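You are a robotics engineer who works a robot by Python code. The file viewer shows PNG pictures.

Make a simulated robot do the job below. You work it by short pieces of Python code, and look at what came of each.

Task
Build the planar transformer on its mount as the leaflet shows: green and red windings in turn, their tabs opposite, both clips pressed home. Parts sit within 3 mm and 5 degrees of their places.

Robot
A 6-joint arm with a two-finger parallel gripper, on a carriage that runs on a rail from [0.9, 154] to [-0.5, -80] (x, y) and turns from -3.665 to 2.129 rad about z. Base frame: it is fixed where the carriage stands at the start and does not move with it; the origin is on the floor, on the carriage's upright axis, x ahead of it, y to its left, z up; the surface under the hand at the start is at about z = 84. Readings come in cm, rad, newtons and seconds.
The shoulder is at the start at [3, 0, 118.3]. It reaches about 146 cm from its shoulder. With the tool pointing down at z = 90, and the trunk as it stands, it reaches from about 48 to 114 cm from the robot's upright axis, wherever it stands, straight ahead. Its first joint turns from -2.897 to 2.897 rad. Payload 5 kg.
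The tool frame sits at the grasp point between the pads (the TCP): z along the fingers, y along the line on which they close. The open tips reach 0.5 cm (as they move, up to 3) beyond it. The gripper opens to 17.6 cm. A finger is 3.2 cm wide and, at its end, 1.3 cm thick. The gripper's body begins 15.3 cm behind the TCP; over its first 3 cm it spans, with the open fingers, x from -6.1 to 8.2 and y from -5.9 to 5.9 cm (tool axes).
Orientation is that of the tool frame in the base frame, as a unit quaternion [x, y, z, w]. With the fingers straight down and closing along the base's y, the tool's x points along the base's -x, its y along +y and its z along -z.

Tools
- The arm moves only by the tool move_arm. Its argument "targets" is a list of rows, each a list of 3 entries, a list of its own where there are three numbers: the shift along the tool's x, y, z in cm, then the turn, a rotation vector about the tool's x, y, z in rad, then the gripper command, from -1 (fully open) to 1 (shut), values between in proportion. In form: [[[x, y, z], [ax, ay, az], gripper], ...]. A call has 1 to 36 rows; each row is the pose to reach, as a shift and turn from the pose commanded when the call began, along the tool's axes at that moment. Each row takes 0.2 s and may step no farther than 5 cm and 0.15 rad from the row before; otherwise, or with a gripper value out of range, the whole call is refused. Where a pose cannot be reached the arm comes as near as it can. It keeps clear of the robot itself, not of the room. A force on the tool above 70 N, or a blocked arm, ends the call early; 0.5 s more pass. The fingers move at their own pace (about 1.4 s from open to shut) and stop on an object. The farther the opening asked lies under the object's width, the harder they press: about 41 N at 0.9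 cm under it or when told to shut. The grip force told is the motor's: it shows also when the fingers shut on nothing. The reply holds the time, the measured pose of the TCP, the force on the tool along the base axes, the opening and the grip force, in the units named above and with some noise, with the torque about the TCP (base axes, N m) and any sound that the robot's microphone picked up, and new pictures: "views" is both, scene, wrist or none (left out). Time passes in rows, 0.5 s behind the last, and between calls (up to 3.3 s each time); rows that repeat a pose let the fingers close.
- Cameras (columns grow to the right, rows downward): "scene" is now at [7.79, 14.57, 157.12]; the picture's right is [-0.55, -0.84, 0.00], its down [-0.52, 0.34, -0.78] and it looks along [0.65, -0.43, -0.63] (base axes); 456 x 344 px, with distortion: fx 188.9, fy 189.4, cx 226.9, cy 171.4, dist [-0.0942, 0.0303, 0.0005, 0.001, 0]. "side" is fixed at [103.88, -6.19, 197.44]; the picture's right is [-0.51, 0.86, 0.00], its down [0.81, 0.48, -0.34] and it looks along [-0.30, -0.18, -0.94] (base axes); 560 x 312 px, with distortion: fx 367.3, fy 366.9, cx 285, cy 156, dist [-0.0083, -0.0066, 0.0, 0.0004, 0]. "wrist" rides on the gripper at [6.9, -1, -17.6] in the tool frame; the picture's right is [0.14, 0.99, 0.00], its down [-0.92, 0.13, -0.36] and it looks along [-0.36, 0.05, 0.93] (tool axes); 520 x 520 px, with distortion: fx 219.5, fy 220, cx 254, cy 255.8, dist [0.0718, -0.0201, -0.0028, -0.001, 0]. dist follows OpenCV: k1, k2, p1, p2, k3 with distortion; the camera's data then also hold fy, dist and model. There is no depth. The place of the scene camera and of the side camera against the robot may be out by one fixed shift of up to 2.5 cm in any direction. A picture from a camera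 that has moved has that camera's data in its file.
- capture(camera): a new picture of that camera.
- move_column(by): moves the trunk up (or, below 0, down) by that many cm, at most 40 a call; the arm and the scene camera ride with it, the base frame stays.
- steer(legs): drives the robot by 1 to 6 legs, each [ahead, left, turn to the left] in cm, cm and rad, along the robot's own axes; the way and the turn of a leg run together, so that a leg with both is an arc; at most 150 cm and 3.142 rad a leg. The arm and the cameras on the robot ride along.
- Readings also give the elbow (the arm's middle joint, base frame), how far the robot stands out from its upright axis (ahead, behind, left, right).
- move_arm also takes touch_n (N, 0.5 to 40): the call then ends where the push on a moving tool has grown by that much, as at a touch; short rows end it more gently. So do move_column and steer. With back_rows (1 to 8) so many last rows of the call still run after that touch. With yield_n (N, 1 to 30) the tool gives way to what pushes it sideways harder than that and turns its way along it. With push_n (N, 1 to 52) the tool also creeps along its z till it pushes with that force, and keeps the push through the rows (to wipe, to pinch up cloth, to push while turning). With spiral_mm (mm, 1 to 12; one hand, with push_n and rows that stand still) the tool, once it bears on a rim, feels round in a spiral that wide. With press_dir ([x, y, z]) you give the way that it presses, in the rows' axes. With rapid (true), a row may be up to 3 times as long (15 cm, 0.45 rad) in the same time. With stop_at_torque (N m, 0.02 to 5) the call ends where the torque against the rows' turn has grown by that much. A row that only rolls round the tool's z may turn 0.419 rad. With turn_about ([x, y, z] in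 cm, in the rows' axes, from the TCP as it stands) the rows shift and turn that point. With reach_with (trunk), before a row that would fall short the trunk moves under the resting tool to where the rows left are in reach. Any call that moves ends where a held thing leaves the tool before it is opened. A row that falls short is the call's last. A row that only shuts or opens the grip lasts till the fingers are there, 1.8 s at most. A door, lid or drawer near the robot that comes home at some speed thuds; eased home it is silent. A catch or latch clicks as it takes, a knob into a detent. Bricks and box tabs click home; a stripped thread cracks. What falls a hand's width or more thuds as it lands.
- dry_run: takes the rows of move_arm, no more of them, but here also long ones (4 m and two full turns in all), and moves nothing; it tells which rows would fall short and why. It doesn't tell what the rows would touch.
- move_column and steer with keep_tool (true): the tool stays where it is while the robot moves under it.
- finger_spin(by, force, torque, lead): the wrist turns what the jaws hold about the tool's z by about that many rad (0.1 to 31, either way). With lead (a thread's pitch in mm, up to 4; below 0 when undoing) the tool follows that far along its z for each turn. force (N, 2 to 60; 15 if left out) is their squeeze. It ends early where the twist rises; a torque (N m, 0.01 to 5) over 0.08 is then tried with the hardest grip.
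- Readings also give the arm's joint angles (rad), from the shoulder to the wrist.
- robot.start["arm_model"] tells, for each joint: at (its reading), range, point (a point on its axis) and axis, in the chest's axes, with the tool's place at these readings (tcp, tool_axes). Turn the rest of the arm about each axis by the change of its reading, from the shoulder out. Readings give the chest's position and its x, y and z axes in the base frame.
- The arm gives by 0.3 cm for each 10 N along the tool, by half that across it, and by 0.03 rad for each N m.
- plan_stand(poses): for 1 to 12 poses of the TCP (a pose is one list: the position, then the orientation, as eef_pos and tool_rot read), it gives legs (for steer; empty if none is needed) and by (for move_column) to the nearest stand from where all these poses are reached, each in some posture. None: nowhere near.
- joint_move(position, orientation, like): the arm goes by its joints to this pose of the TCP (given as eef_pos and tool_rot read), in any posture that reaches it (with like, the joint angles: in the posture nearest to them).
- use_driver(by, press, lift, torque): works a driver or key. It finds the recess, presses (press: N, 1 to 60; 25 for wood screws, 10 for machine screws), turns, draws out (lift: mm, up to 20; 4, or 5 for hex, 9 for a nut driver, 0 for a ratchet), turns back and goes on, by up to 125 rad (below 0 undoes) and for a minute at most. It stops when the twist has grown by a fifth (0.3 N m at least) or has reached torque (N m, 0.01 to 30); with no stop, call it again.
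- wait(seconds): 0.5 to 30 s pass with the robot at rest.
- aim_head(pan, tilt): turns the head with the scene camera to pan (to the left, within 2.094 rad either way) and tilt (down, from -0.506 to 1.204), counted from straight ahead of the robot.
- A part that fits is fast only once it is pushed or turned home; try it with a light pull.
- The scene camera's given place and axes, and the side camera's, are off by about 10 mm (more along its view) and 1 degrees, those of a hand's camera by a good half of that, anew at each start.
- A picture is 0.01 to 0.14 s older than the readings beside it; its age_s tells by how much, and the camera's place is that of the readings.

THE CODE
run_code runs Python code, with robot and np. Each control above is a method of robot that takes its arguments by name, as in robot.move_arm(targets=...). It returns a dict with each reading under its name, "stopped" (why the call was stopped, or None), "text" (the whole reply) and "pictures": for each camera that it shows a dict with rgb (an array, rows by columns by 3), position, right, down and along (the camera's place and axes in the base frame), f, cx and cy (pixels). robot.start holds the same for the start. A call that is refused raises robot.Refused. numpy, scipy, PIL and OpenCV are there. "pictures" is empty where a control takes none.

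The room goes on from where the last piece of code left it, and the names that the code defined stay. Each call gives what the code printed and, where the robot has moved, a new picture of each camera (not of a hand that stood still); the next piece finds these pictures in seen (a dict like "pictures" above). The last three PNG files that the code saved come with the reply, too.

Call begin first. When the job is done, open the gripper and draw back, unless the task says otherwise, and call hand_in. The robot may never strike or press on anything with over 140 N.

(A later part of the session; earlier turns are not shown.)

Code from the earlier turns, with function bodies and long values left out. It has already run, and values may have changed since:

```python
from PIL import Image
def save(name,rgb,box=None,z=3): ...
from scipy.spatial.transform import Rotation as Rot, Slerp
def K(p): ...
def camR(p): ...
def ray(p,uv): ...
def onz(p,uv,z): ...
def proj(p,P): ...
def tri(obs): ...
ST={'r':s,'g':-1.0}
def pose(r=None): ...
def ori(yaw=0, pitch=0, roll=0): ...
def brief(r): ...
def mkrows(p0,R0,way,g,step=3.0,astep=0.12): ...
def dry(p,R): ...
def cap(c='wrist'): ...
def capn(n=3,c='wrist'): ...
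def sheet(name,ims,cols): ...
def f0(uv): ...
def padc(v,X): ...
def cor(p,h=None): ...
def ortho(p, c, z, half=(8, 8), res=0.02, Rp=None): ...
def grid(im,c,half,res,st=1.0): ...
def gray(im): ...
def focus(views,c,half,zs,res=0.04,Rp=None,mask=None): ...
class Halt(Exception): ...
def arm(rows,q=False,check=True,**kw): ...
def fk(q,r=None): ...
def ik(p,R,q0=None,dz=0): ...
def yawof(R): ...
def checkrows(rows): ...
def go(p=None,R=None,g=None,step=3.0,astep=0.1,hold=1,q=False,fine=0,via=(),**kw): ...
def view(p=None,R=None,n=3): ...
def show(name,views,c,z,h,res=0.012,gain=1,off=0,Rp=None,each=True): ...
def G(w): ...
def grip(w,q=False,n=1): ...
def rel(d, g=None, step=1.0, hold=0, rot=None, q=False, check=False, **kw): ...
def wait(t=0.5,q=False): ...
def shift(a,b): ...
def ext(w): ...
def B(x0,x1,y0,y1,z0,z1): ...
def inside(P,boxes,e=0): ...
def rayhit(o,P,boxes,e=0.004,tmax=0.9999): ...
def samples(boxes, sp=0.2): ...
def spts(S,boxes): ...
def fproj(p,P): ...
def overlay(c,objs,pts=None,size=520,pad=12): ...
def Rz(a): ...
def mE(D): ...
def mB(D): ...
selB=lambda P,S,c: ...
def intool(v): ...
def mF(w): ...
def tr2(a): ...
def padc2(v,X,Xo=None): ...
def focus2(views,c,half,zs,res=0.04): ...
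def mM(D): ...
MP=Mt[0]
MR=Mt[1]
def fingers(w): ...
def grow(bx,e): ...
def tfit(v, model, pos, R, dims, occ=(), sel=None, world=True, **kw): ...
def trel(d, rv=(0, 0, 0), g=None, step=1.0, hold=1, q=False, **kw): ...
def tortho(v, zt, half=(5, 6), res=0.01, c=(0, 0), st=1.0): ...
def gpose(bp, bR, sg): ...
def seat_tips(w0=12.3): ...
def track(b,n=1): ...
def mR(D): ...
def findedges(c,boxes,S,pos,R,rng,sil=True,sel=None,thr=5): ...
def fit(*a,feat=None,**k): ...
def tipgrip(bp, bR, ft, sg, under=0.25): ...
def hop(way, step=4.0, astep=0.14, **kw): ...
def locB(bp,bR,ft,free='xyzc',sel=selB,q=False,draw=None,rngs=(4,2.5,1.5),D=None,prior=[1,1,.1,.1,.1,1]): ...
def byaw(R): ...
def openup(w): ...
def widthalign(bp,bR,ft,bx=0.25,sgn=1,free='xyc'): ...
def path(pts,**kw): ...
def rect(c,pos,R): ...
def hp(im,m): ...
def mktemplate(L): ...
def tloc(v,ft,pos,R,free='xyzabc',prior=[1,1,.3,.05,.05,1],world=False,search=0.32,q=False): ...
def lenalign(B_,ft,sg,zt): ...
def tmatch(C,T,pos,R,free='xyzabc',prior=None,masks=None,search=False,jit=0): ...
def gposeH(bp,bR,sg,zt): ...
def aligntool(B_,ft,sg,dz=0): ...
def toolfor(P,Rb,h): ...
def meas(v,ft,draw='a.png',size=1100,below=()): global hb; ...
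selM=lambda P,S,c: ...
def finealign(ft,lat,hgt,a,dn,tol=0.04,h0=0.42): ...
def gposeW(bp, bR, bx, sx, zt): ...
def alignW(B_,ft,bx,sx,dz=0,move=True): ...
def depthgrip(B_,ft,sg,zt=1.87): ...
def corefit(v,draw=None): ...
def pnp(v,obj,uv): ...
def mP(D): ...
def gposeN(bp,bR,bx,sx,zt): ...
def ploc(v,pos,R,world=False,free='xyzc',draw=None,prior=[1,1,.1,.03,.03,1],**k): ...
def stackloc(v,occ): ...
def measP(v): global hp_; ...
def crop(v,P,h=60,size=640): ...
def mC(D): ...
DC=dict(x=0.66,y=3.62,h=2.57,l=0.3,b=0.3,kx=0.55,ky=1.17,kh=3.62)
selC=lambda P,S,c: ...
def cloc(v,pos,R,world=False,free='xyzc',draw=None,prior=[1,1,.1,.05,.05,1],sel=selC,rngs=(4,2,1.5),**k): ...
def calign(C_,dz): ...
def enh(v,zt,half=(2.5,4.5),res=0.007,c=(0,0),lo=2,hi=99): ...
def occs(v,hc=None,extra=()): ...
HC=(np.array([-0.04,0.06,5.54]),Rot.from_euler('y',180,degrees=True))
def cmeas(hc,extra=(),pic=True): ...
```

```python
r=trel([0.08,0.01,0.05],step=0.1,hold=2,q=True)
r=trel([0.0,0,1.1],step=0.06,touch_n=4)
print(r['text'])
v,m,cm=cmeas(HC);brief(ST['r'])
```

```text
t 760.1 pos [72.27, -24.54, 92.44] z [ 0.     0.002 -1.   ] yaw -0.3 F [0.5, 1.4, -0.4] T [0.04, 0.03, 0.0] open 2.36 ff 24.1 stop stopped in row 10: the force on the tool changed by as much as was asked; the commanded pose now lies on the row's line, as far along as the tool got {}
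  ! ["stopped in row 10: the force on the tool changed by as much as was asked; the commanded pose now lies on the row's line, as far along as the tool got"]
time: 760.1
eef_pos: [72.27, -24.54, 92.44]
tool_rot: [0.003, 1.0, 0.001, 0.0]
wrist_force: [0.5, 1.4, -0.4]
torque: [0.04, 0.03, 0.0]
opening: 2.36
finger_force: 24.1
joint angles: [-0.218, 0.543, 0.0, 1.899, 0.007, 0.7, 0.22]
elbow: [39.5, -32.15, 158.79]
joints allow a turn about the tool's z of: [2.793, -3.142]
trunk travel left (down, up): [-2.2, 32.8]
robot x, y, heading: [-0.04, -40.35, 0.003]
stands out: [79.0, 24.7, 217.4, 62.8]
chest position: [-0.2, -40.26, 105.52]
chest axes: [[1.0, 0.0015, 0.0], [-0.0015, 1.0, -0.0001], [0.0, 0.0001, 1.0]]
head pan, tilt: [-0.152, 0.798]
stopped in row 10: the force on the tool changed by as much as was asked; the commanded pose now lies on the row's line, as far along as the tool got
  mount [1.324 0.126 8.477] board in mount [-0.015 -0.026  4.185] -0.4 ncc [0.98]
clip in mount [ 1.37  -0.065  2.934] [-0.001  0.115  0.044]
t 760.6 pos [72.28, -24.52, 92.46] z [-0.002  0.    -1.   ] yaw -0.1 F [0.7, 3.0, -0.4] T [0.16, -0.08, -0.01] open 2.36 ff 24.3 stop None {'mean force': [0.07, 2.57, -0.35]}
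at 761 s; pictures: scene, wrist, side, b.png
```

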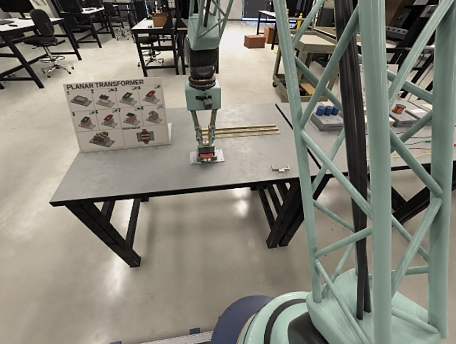

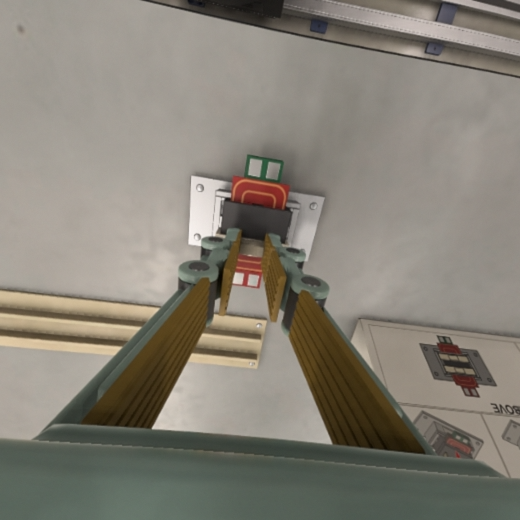

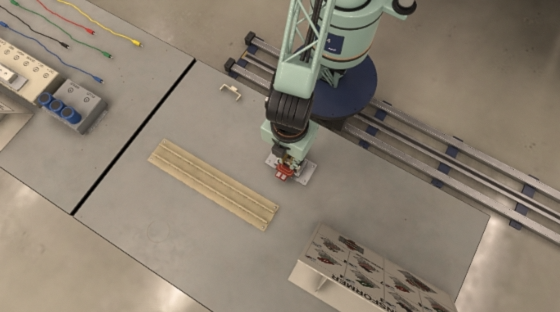

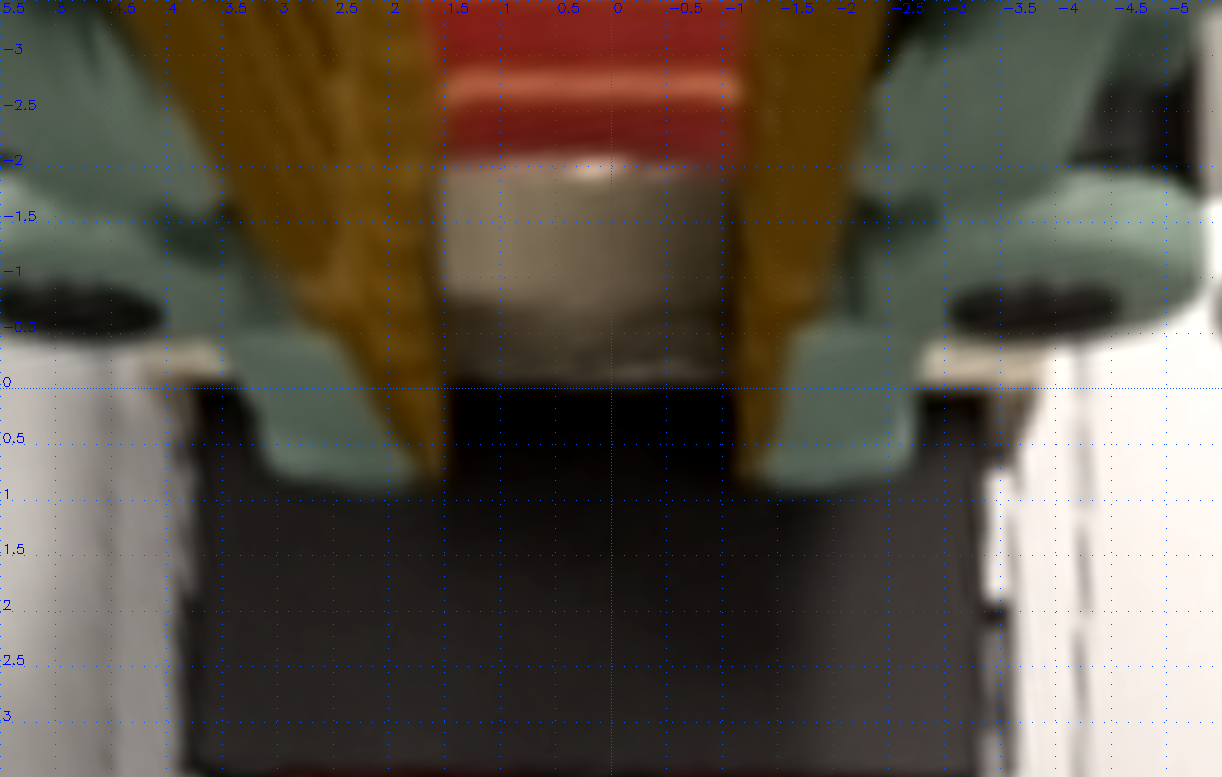

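```python
r=trel([-0.02,0.07,0.0],step=0.1,hold=3)
for i in range(6):
    r=trel([0,0,0.07],step=0.1,hold=3,q=True)
    print(r['eef_pos'],r.get('mean force'),r['torque'],[l for l in r['text'].split('\n') if 'sound' in l or 'click' in l or 'hear' in l])
    if r['mean force'][2]>6: break
v,m,cm=cmeas(HC);brief(ST['r'])
```

```text
t 761.4 pos [72.28, -24.5, 92.46] z [-0.002 -0.002 -1.   ] yaw -0.2 F [0.5, -0.2, -0.2] T [0.06, -0.01, -0.02] open 2.36 ff 24.9 stop None {'mean force': [-0.34, 1.26, 0.0]}
  ! ['mean force: [-0.34, 1.26, 0.0]']
[72.26, -24.5, 92.51] [-0.15, 0.03, 0.24] [0.0, 0.02, 0.0] []
[72.19, -24.54, 92.28] [0.37, -0.08, 0.09] [-0.01, -0.03, 0.0] []
[72.2, -24.54, 92.25] [0.58, 0.17, 1.65] [-0.05, -0.06, 0.02] []
[72.1, -24.43, 92.33] [1.05, -0.79, 2.38] [-0.11, 0.02, 0.05] []
[72.14, -24.38, 92.06] [0.96, -0.15, 3.25] [-0.01, -0.08, 0.05] []
[72.14, -24.38, 92.06] [1.52, -0.52, 0.05] [-0.01, -0.09, 0.06] []
  mount [1.335 0.052 8.076] board in mount [-0.019 -0.019  4.178] -0.45 ncc [0.97]
clip in mount [1.375 0.021 2.536] [-0.229 -0.001  0.142]
t 767.4 pos [72.14, -24.38, 92.06] z [-0.    -0.004 -1.   ] yaw -0.1 F [1.0, 0.8, 0.7] T [0.01, -0.1, 0.03] open 2.36 ff 23.7 stop None {'mean force': [1.43, -0.59, -0.3]}
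at 767 s; pictures: scene, wrist, side, b.png
```

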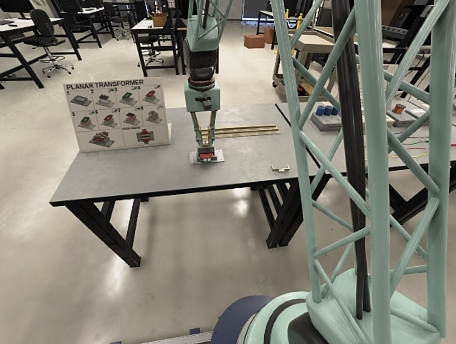

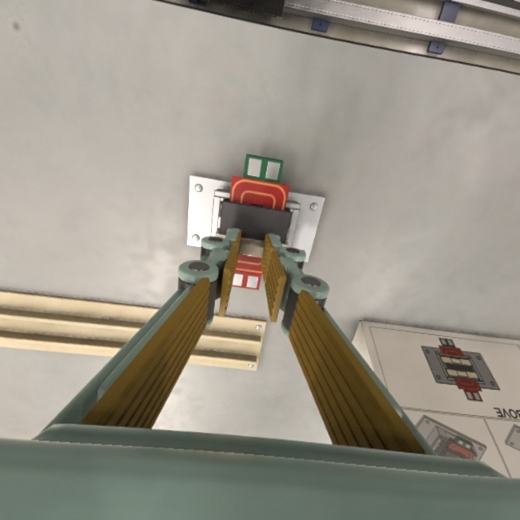

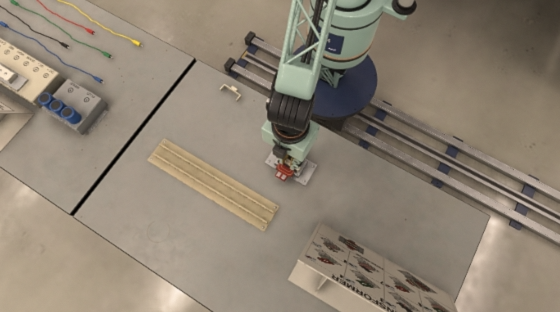

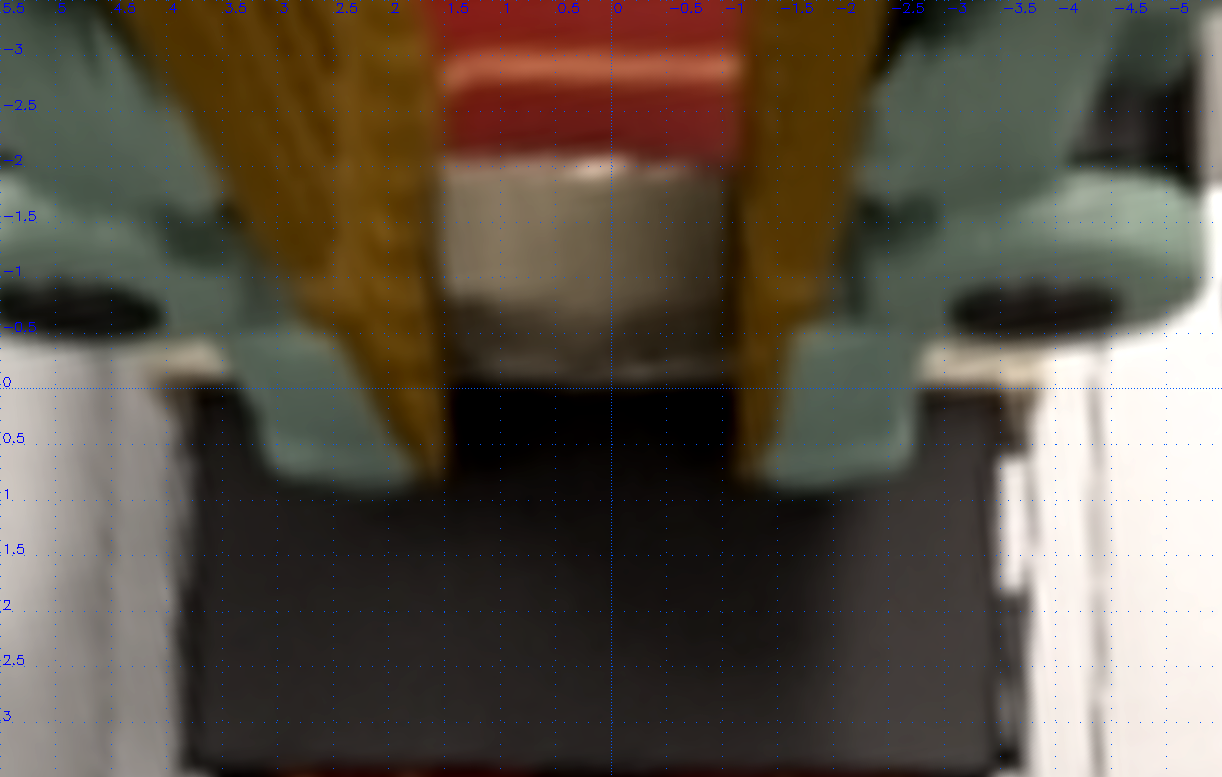

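```python
def snd(r): return [l for l in r['text'].split('\n') if not l.startswith(('time','eef_pos','tool_rot','wrist_force','torque','opening','finger_force','joint angles','elbow','joints allow','trunk travel','robot x','stands out','chest','head pan','mean force'))]
r=trel([-0.04,0.0,0.0],step=0.1,hold=2,q=True)
for i in range(12):
    r=trel([0,0,0.07],step=0.1,hold=3,q=True)
    print(r['eef_pos'],r.get('mean force'),r['torque'],r['opening'],snd(r))
    if r['mean force'][2]>15: break
v,m,cm=cmeas(HC);brief(ST['r'])
```

```text
[72.15, -24.38, 92.07] [0.54, -0.54, -0.15] [-0.01, -0.02, 0.05] 2.36 []
[72.15, -24.38, 92.06] [0.67, -0.04, -0.08] [0.0, 0.01, 0.02] 2.36 []
  ! ['mean force: [0.64, -0.35, 2.79]', 'heard: snap']
[72.17, -24.38, 92.07] [0.64, -0.35, 2.79] [0.04, -0.02, 0.01] 2.36 ['heard: snap']
[72.17, -24.38, 92.07] [3.04, -0.77, 4.85] [0.06, -0.05, -0.03] 2.36 []
[72.16, -24.39, 92.07] [2.57, 0.92, 9.33] [0.09, -0.03, 0.04] 2.36 []
[72.17, -24.4, 92.07] [-0.27, 2.42, 12.65] [0.14, 0.04, 0.01] 2.36 []
[72.17, -24.4, 92.07] [-0.38, 2.71, 12.51] [0.13, 0.08, 0.01] 2.36 []
[72.17, -24.4, 92.07] [-0.82, 3.37, 15.15] [0.11, 0.05, -0.01] 2.36 []
  mount [1.364 0.035 8.087] board in mount [-0.02  -0.008  4.184] -0.47 ncc [0.97]
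clip in mount [1.404 0.028 2.547] [-0.115 -0.001 -0.061]
t 775.8 pos [72.17, -24.4, 92.07] z [-0.    -0.002 -1.   ] yaw -0.3 F [-0.6, 4.5, 15.0] T [0.12, 0.1, -0.03] open 2.36 ff 24.1 stop None {'mean force': [-1.21, 3.58, 15.1]}
at 776 s; pictures: scene, wrist, side, b.png
```

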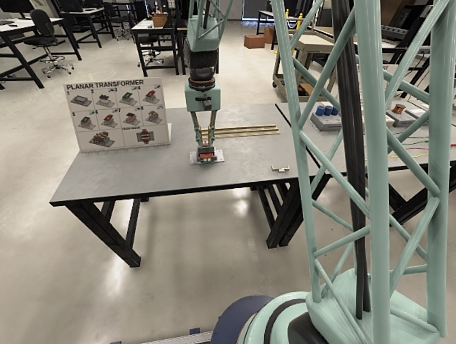

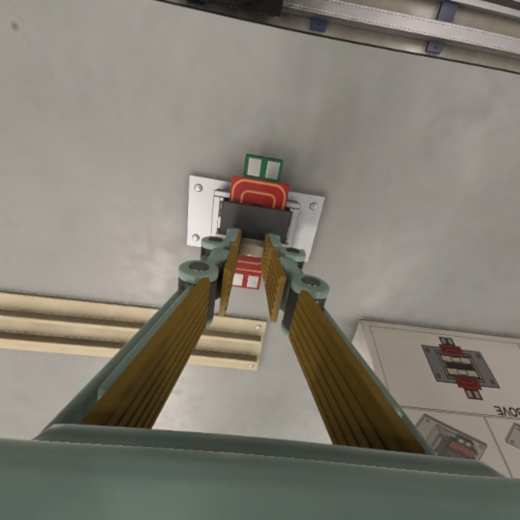

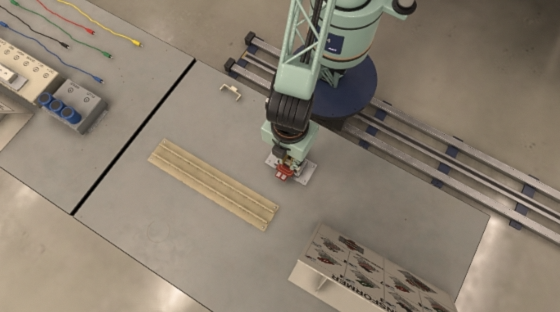

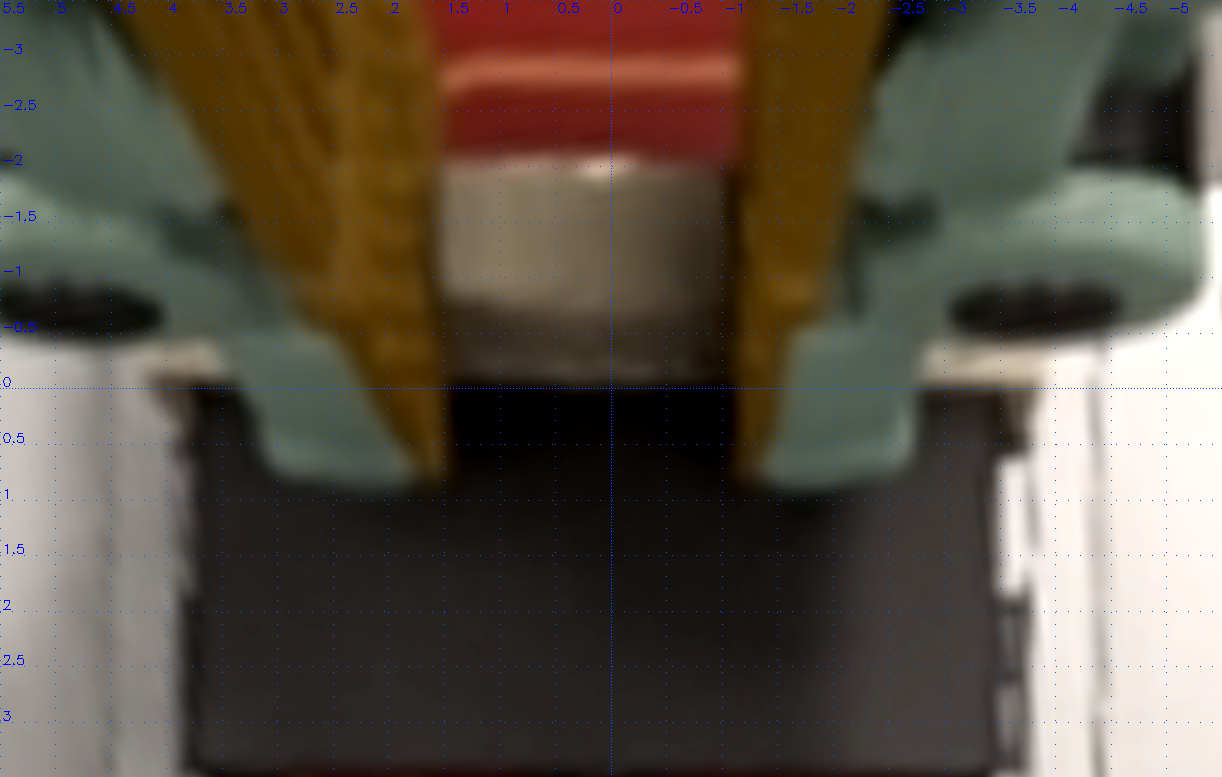

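```python
r=trel([0,0,-0.35],step=0.1,hold=3,q=True);print(r['eef_pos'],r.get('mean force'),snd(r))
for i in range(10):
    r=trel([0,0,-0.06],step=0.1,hold=3,q=True)
    print(r['eef_pos'],r.get('mean force'),r['torque'],r['opening'],snd(r))
    if r['mean force'][2]<-2.8 or r['eef_pos'][2]>92.25: break
```

```text
[72.19, -24.39, 92.07] [-2.86, 1.67, 4.64] []
[72.18, -24.38, 92.07] [-0.45, 0.75, 5.29] [0.09, 0.0, -0.08] 2.36 []
[72.18, -24.4, 92.07] [0.67, 3.04, 2.77] [0.16, 0.0, -0.05] 2.36 []
[72.17, -24.39, 92.07] [3.26, 3.25, -0.21] [0.13, -0.03, -0.07] 2.36 []
[72.17, -24.39, 92.07] [4.0, 0.41, -2.83] [0.14, -0.05, -0.08] 2.36 []
at 781 s; pictures: scene, wrist, side
```

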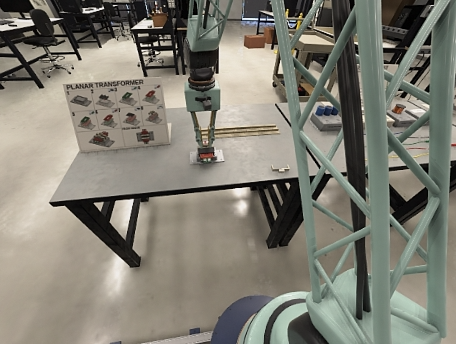

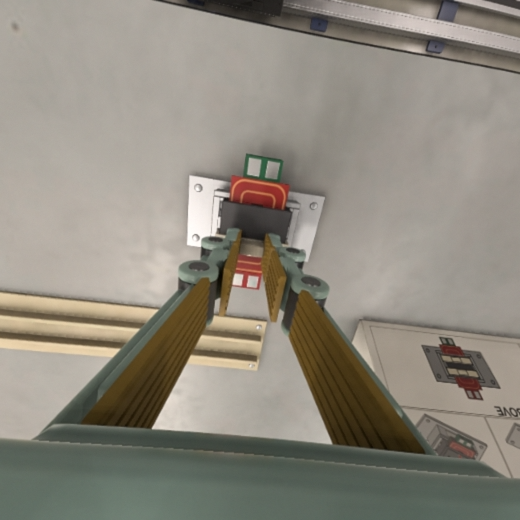

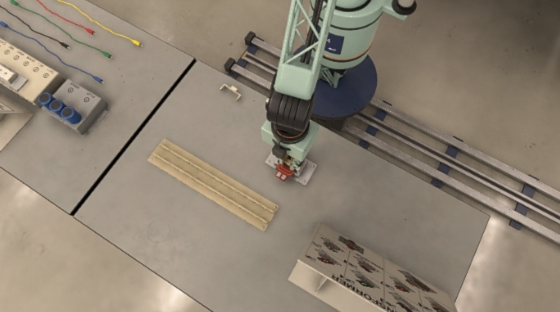

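```python
r=trel([0,0,0.04],step=0.1,hold=2,q=True)
openup(4.0);brief(ST['r'])
r=trel([0,0,-3],step=0.5,q=True);print(snd(r))
openup(9)
v=view((70.5,-24.45,95.5),ori(-0.4))
C1=MP+MR.apply([1.4,0,2.55])
m,a=stackloc(v,occs(v,None,[C1]))
c=cloc(v,C1,MR,world=True)
print('clip in mount',m[1].inv().apply(c[0]-m[0]),(m[1].inv()*c[1]).as_rotvec(degrees=True))
Image.fromarray(crop(v,MP+[0,0,4],h=75,size=1000).astype(np.uint8)).save('a.png')
```

```text
t 783.0 pos [72.17, -24.39, 92.09] z [ 0.002 -0.002 -1.   ] yaw -0.5 F [-0.3, 0.3, 0.0] T [0.03, 0.0, 0.02] open 4.01 ff 0.3 stop None {'mean force': [-0.03, 0.2, 0.49]}
[]
  mount [-0.578  0.08  11.45 ] board in mount [-0.045 -0.035  4.207] -0.49 ncc [0.91]
  tool frame [-2.045  0.096  8.903] | base [ 72.429 -24.307  86.549] yaw -0.8 n [0. 0. 1.] {}
clip in mount [1.477 0.01  2.54 ] [-0.003 -0.    -0.662]
at 787 s; pictures: scene, wrist, side, a.png
```

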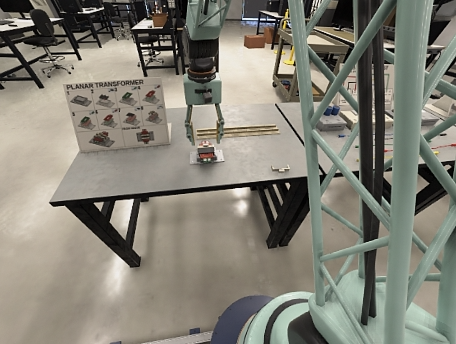

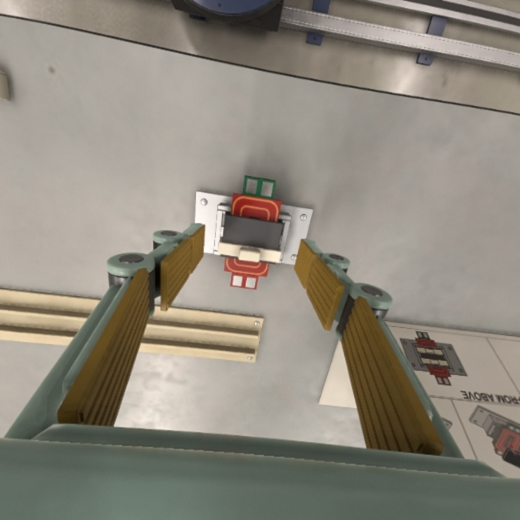

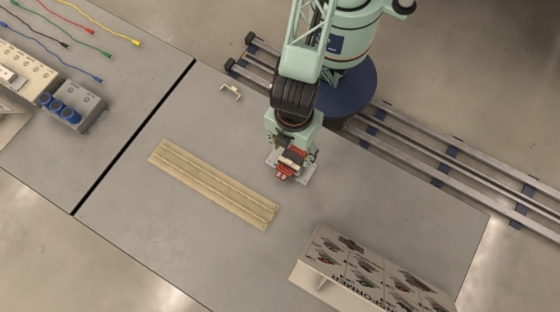

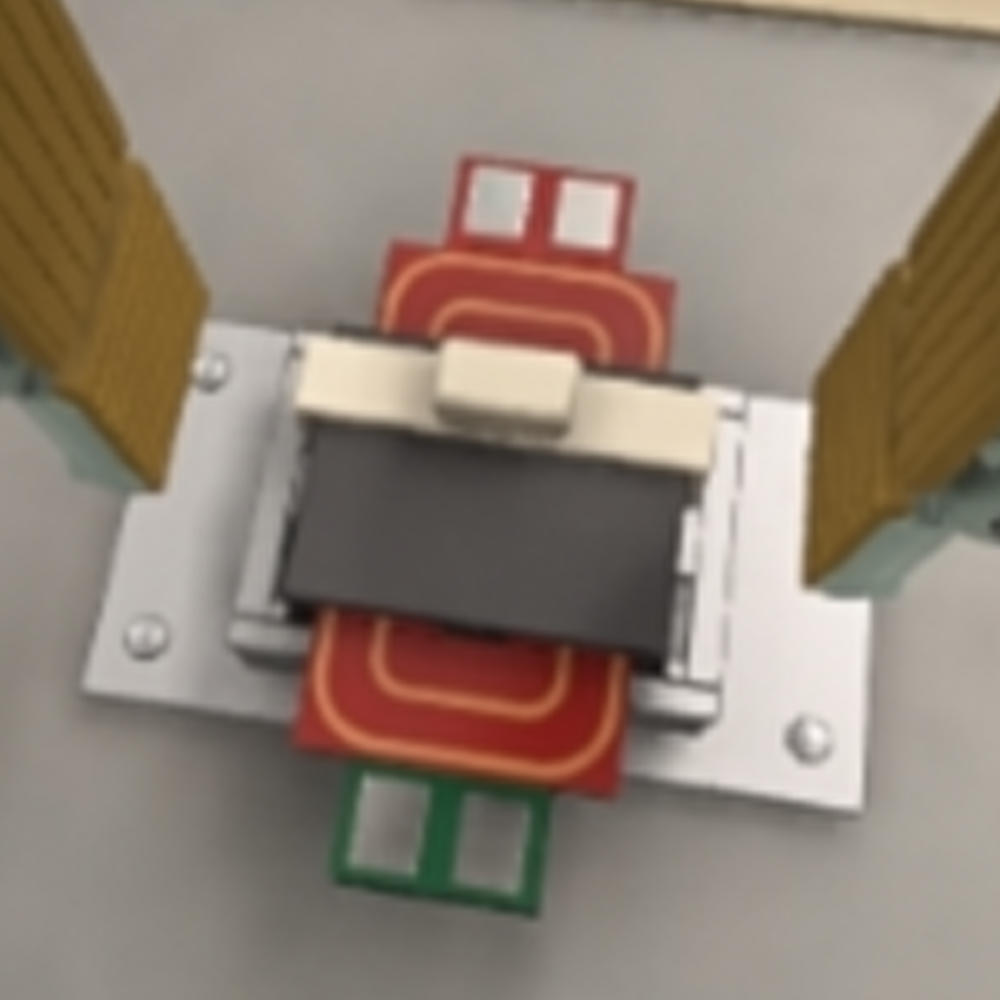

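```python
q=np.array(ST['r']['joint angles'])
for P in [(60,-54.5,93),(59.5,-54.5,87.1),(63,-54.5,92)]:
    print(ik(np.array(P,float),ori(-5),q))
go((70.5,-30,99),ori(-0.4),q=True)
v=view((63,-54.5,92),ori(-5));brief(ST['r'])
L0=(np.array([60.9,-54.9,84.05+0.66]),Rz(-4.8)*Rot.from_euler('y',-90,degrees=True))
Image.fromarray(overlay(cor(v),[(mC(DC),L0[0],L0[1])],size=900)).save('a.png')
```

```text
(array([ 0.246,  0.405,  0.   ,  2.166, -0.   ,  0.571, -0.157]), np.float64(4.163336342344337e-17))
(array([ 0.248,  0.484,  0.   ,  2.214, -0.   ,  0.444, -0.159]), np.float64(4.736951571734001e-16))
(array([ 0.234,  0.449,  0.   ,  2.11 , -0.   ,  0.583, -0.145]), np.float64(4.736951571734001e-16))
t 791.2 pos [62.9, -54.57, 92.24] z [ 0.002 -0.002 -1.   ] yaw -4.8 F [0.0, 0.2, 0.1] T [0.02, 0.02, 0.02] open 9.0 ff 0.1 stop None {'mean force': [-0.22, -0.01, 0.04]}
at 791 s; pictures: scene, wrist, side, a.png
```

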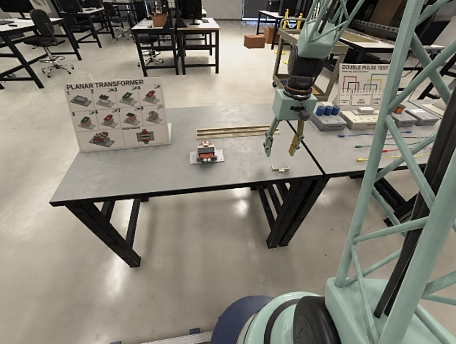

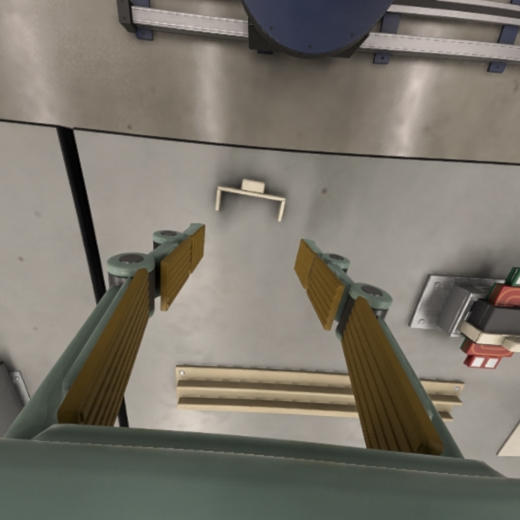

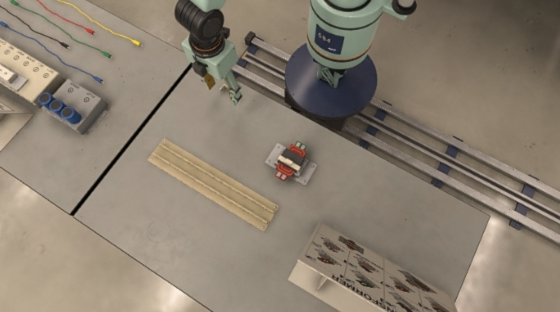

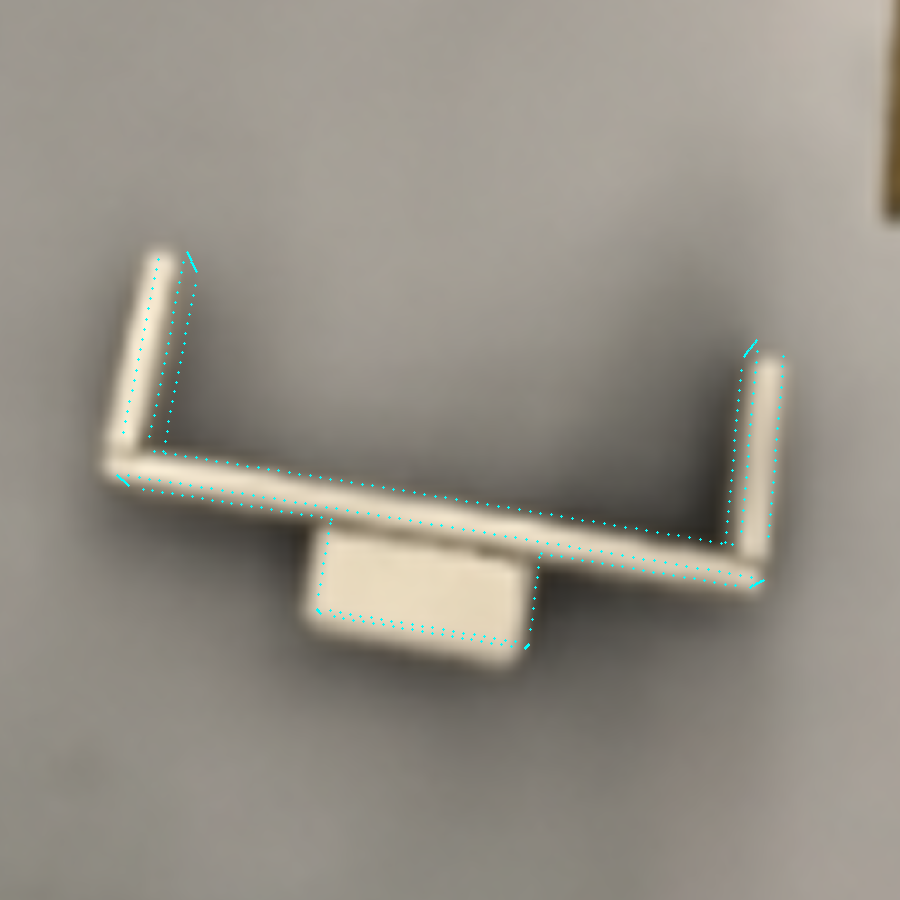

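```python
selL=lambda P,S,c:P[:,0]>0.4
c=cloc(v,L0[0],L0[1],world=True,sel=selL,draw='a.png')
L1=(c[2],c[3]);print(L1[0],L1[1].as_matrix())
for yaw in (90,-90):
    q=np.array(ST['r']['joint angles']);out=[]
    for k in np.linspace(0,1,12):
        q,e=ik(np.array([63,-54.5,92])*(1-k)+k*np.array([74,-48,88.]),ori(yaw*k),q)
    q0=q.copy();print(yaw,0,q,e)
    for sg in(1,-1):
        q=q0.copy()
        for a in (9,18,27,36,45): q,e=ik(np.array([74,-48,87.3]),ori(yaw,sg*a),q)
        print(yaw,sg*45,q,e)
```

```text
tool frame [ 2.088 -0.632  7.183] | base [ 60.78  -55.039  85.053] yaw -137.85 n [-0.995  0.099 -0.   ] {}
[ 60.78  -55.039  85.053] [[-0.     0.099 -0.995]
 [-0.     0.995  0.099]
 [ 1.     0.    -0.   ]]
90 0 [ 0.11   0.598  0.     1.914 -0.     0.629 -1.679] 4.736951571734001e-16
90 45 [ 0.415  0.783  0.     1.8    0.81   1.105 -2.568] 4.736951571734001e-16
90 -45 [-0.217  0.74   0.     1.919 -0.979  0.982 -0.575] 4.736951571734001e-16
-90 0 [ 0.11   0.598  0.     1.914 -0.     0.629  1.462] 9.473903143468002e-16
-90 45 [-0.217  0.74   0.     1.919 -0.979  0.982  2.566] 4.736951571734001e-16
-90 -45 [0.416 0.784 0.    1.8   0.81  1.105 0.574] 4.736951571734001e-16
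at 791 s; pictures: a.png
```

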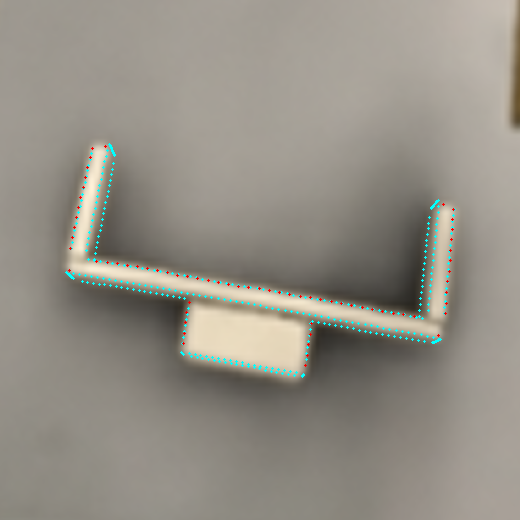

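```python
L1=(np.array([60.78,-55.04,84.71]),Rz(-5.7)*Rot.from_euler('y',-90,degrees=True))
P=L1[0]+L1[1].apply([0,0,1.6]);print(P)
v=view((P[0],P[1],89.2),ori(-5.7));brief(ST['r'])
c=cloc(v,L1[0],L1[1],world=True,sel=selL,draw='a.png')
print('grip point in tool',c[0]+c[1].apply([0,0,1.6]),c[1].as_matrix())
Image.fromarray(enh(v,3.8,half=(3,5.5),res=0.009)).save('b.png')
```

```text
[ 59.188 -54.881  84.71 ]
t 792.7 pos [59.14, -54.76, 88.78] z [ 0.  0. -1.] yaw -5.6 F [-0.5, -0.8, -0.2] T [-0.03, 0.0, -0.04] open 9.0 ff 0.0 stop None {'mean force': [0.08, -0.08, 0.08]}
code104:4: UserWarning: Gimbal lock detected. Setting third angle to zero since it is not possible to uniquely determine all angles.
  c=cloc(v,L1[0],L1[1],world=True,sel=selL,draw='a.png')
  tool frame [-1.575 -0.079  3.911] | base [ 60.7   -54.993  84.869] yaw -5.62 n [-0.995  0.098  0.   ] {}
grip point in tool [ 0.025 -0.079  3.911] [[-0. -0.  1.]
 [ 0.  1.  0.]
 [-1.  0. -0.]]
at 793 s; pictures: scene, wrist, side, a.png, b.png
```

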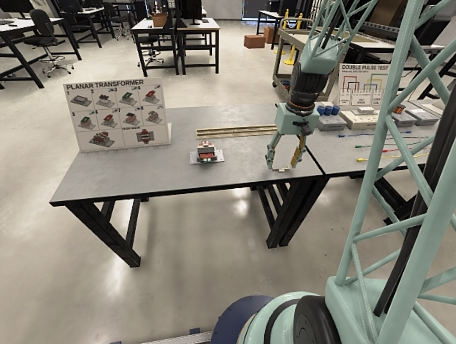

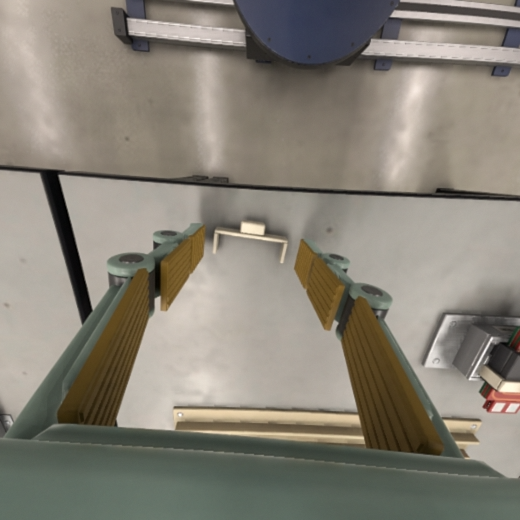

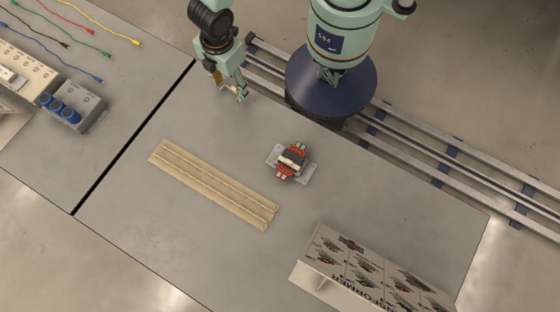

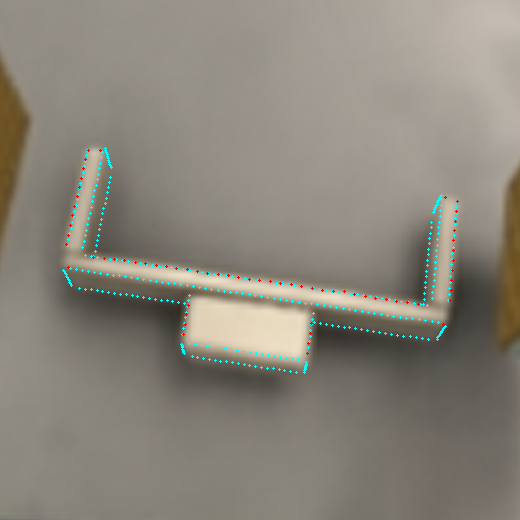

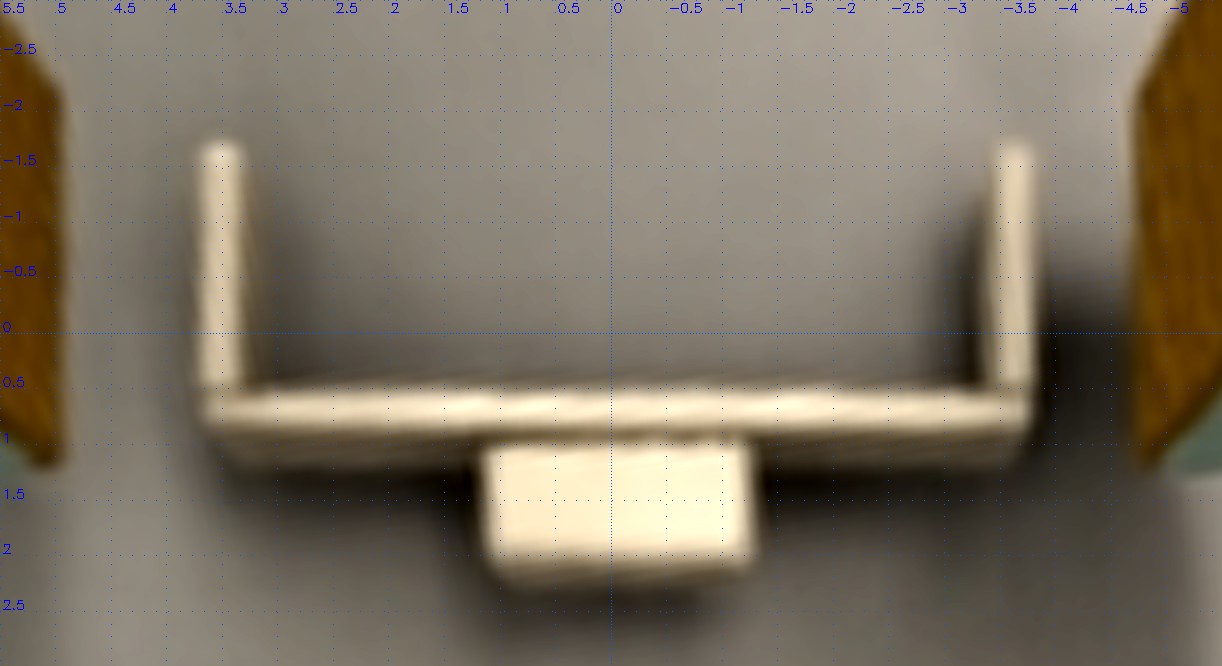

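```python
import warnings;warnings.filterwarnings('ignore')
openup(8.2)
r=trel([0.0,-0.08,1.65],step=0.3,touch_n=3)
grip(7.6,n=2);grip(6.75,n=3)
v=view();Image.fromarray(enh(v,1.7,half=(3,5.5),res=0.009)).save('b.png')
```

```text
t 795.2 pos [59.18, -54.91, 87.33] z [ 0.  0. -1.] yaw -5.6 F [-0.6, 0.3, -0.5] T [0.01, 0.03, 0.01] open 8.21 ff 0.1 stop None {}
t 796.0 pos [59.17, -54.9, 87.34] z [ 0.  0. -1.] yaw -5.6 F [-0.5, 1.4, 0.5] T [-0.01, 0.01, 0.02] open 7.61 ff 0.1 stop None {'mean force': [0.21, -0.04, -0.25]}
  ! ['mean force: [0.21, -0.04, -0.25]']
t 797.0 pos [59.17, -54.91, 87.34] z [ 0.  0. -1.] yaw -5.6 F [0.1, 0.5, -0.2] T [0.0, 0.02, 0.0] open 7.31 ff 21.4 stop None {'mean force': [0.14, -0.23, 0.21]}
  ! ['mean force: [0.14, -0.23, 0.21]']
at 798 s; pictures: scene, wrist, side, b.png
```

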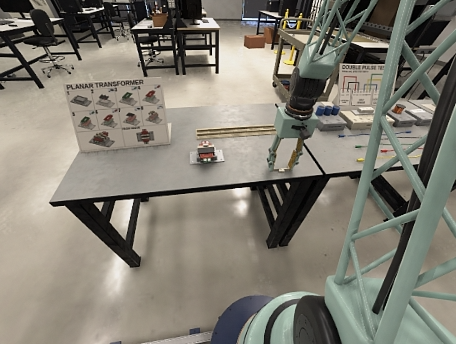

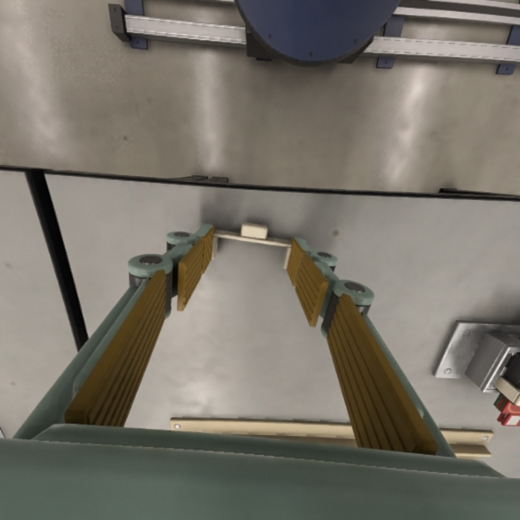

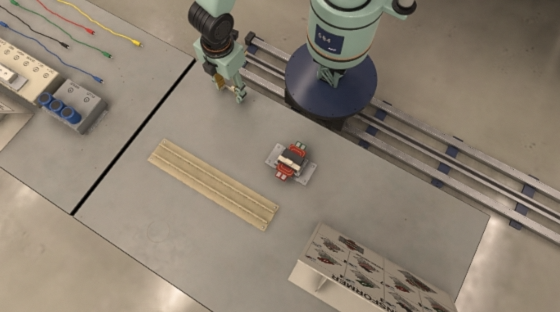

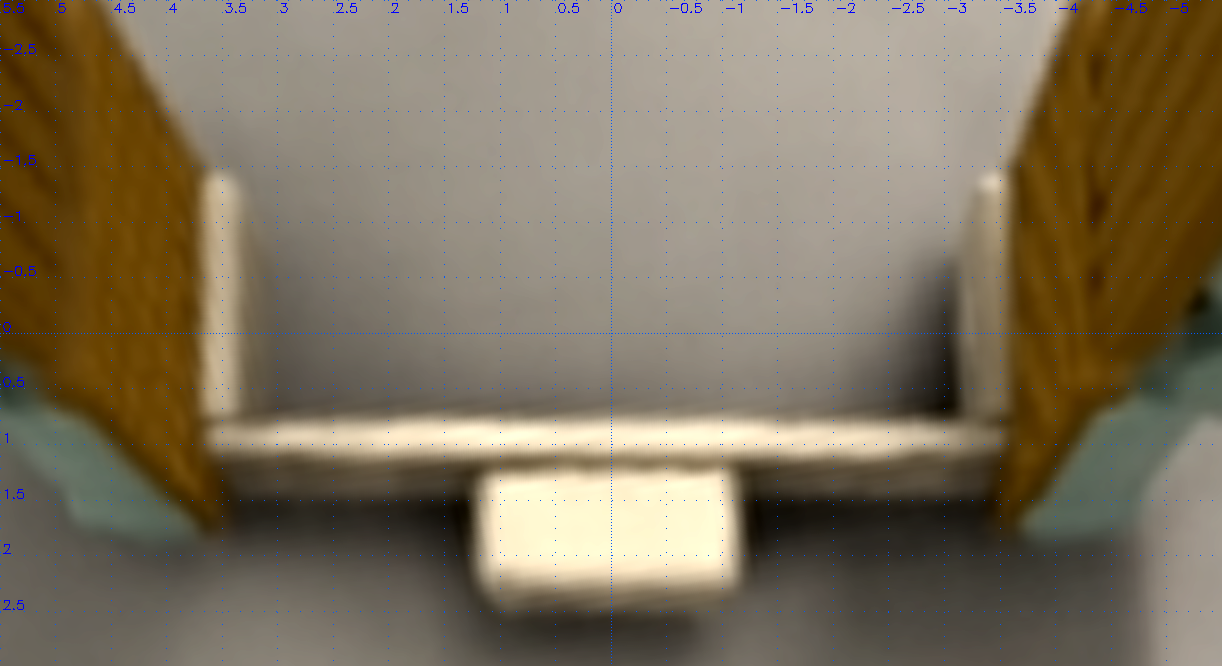

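```python
trel([0,0,-2],step=0.5,q=True);print(ST['r']['opening'],ST['r']['finger_force'])
assert ST['r']['opening']>7.1
go((74,-48,89.5),ori(90),step=2,q=True)
v=view((74,-48,88.2),ori(90));brief(ST['r'])
Image.fromarray(enh(v,1.9,half=(3,5.5),res=0.009)).save('b.png')
r=trel([0,0,1.6],step=0.1,touch_n=2)
```

```text
7.31 20.9
t 804.0 pos [73.82, -48.29, 88.13] z [ 0.003  0.    -1.   ] yaw 90.1 F [-0.3, -0.4, 0.3] T [0.0, 0.04, -0.03] open 7.31 ff 21.4 stop None {'mean force': [-0.01, -0.28, 0.41]}
t 806.7 pos [73.94, -48.05, 87.31] z [ 0.003  0.    -1.   ] yaw 90.1 F [-0.4, 0.0, -0.5] T [0.0, 0.01, 0.02] open 7.31 ff 21.0 stop stopped in row 11: the force on the tool changed by as much as was asked; the commanded pose now lies on the row's line, as far along as the tool got {}
  ! ["stopped in row 11: the force on the tool changed by as much as was asked; the commanded pose now lies on the row's line, as far along as the tool got"]
at 807 s; pictures: scene, wrist, side, b.png
```

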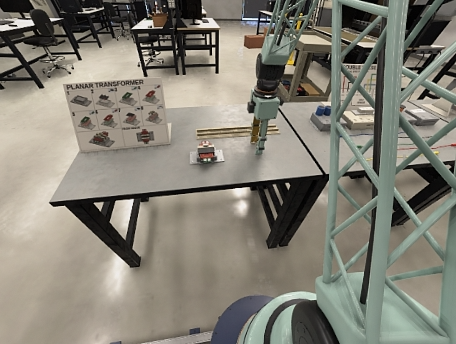

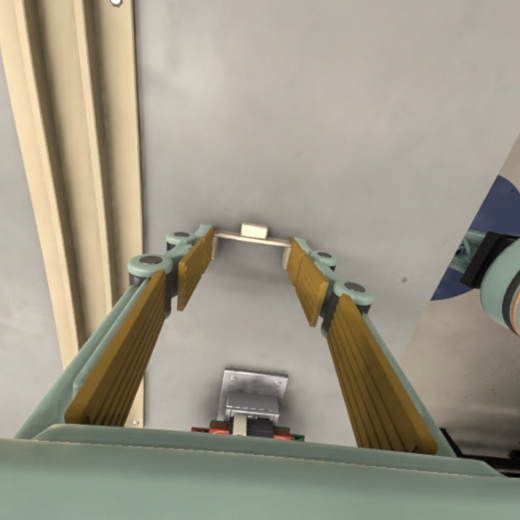

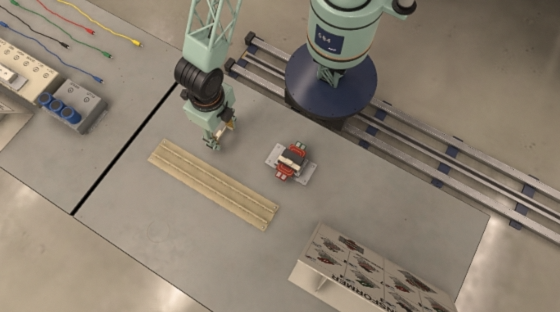

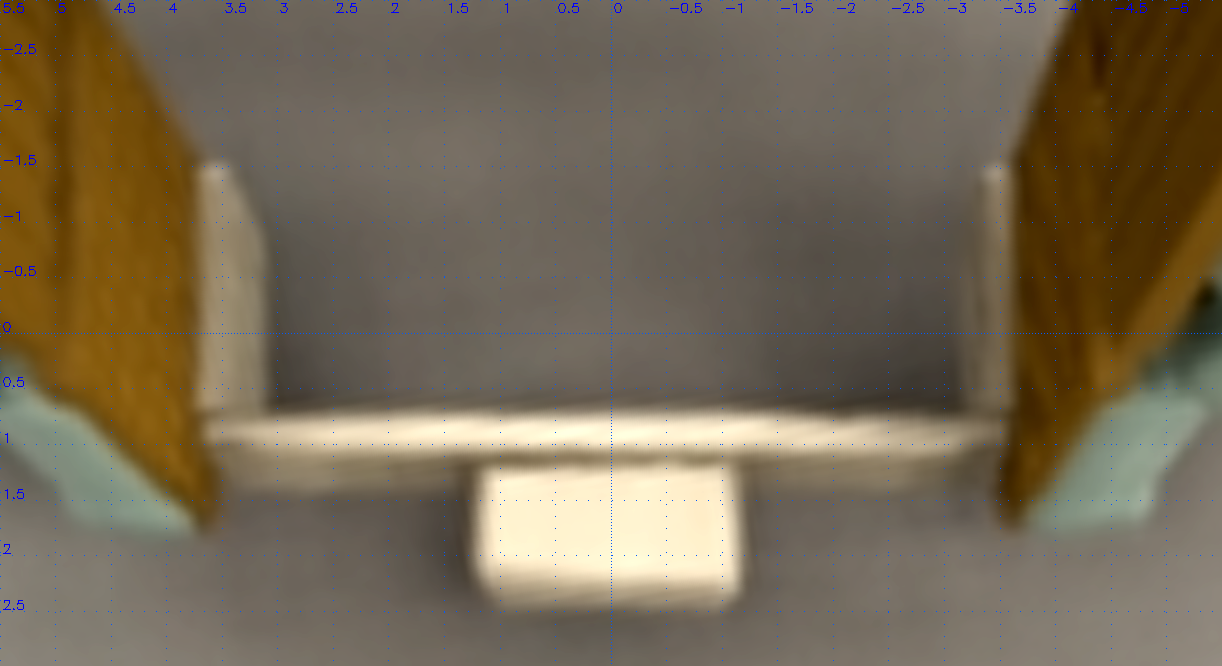

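```python
openup(8.8)
trel([0,0,-1.2],step=0.4,q=True)
v=view()
p0,R0=pose()
L2=(np.array([p0[0],p0[1]+1.55,84.71]),Rz(90)*Rot.from_euler('y',-90,degrees=True))
c=cloc(v,L2[0],L2[1],world=True,sel=selL,prior=[1,1,.05,.05,.05,1])
L2=(np.array([c[2][0],c[2][1],84.71]),c[3]);print(L2[0],L2[1].as_matrix())
R45=ori(90,45)
corner=L2[0]+L2[1].apply([-0.66+0.12,0,2.25])
T45=corner-R45.apply([1.57,0,2.88]);print(corner,T45)
go(pose()[0]+[0,0,2.0],q=True)
v=view(T45+[0,0,2.2],R45);brief(ST['r']);print(ST['r']['joint angles'])
Image.fromarray(overlay(cor(v),[(mC(DC),L2[0],L2[1])],size=900,pad=25)).save('a.png')
```

```text
tool frame [-1.548 -0.017  3.434] | base [ 73.904 -46.652  84.966] yaw 90.16 n [ 0.004 -1.     0.   ] {}
[ 73.904 -46.652  84.71 ] [[-0.    -1.     0.004]
 [ 0.    -0.004 -1.   ]
 [ 1.     0.     0.   ]]
[ 73.914 -48.902  84.17 ] [ 73.914 -49.829  87.317]
t 812.4 pos [73.75, -49.84, 89.66] z [ 0.004  0.709 -0.705] yaw 89.9 F [-0.4, 0.5, 0.0] T [-0.01, 0.02, -0.01] open 8.83 ff 0.1 stop None {'mean force': [0.05, 0.01, 0.2]}
[0.44, 0.761, 0.0, 1.782, 0.785, 1.141, -2.55]
at 812 s; pictures: scene, wrist, side, a.png
```

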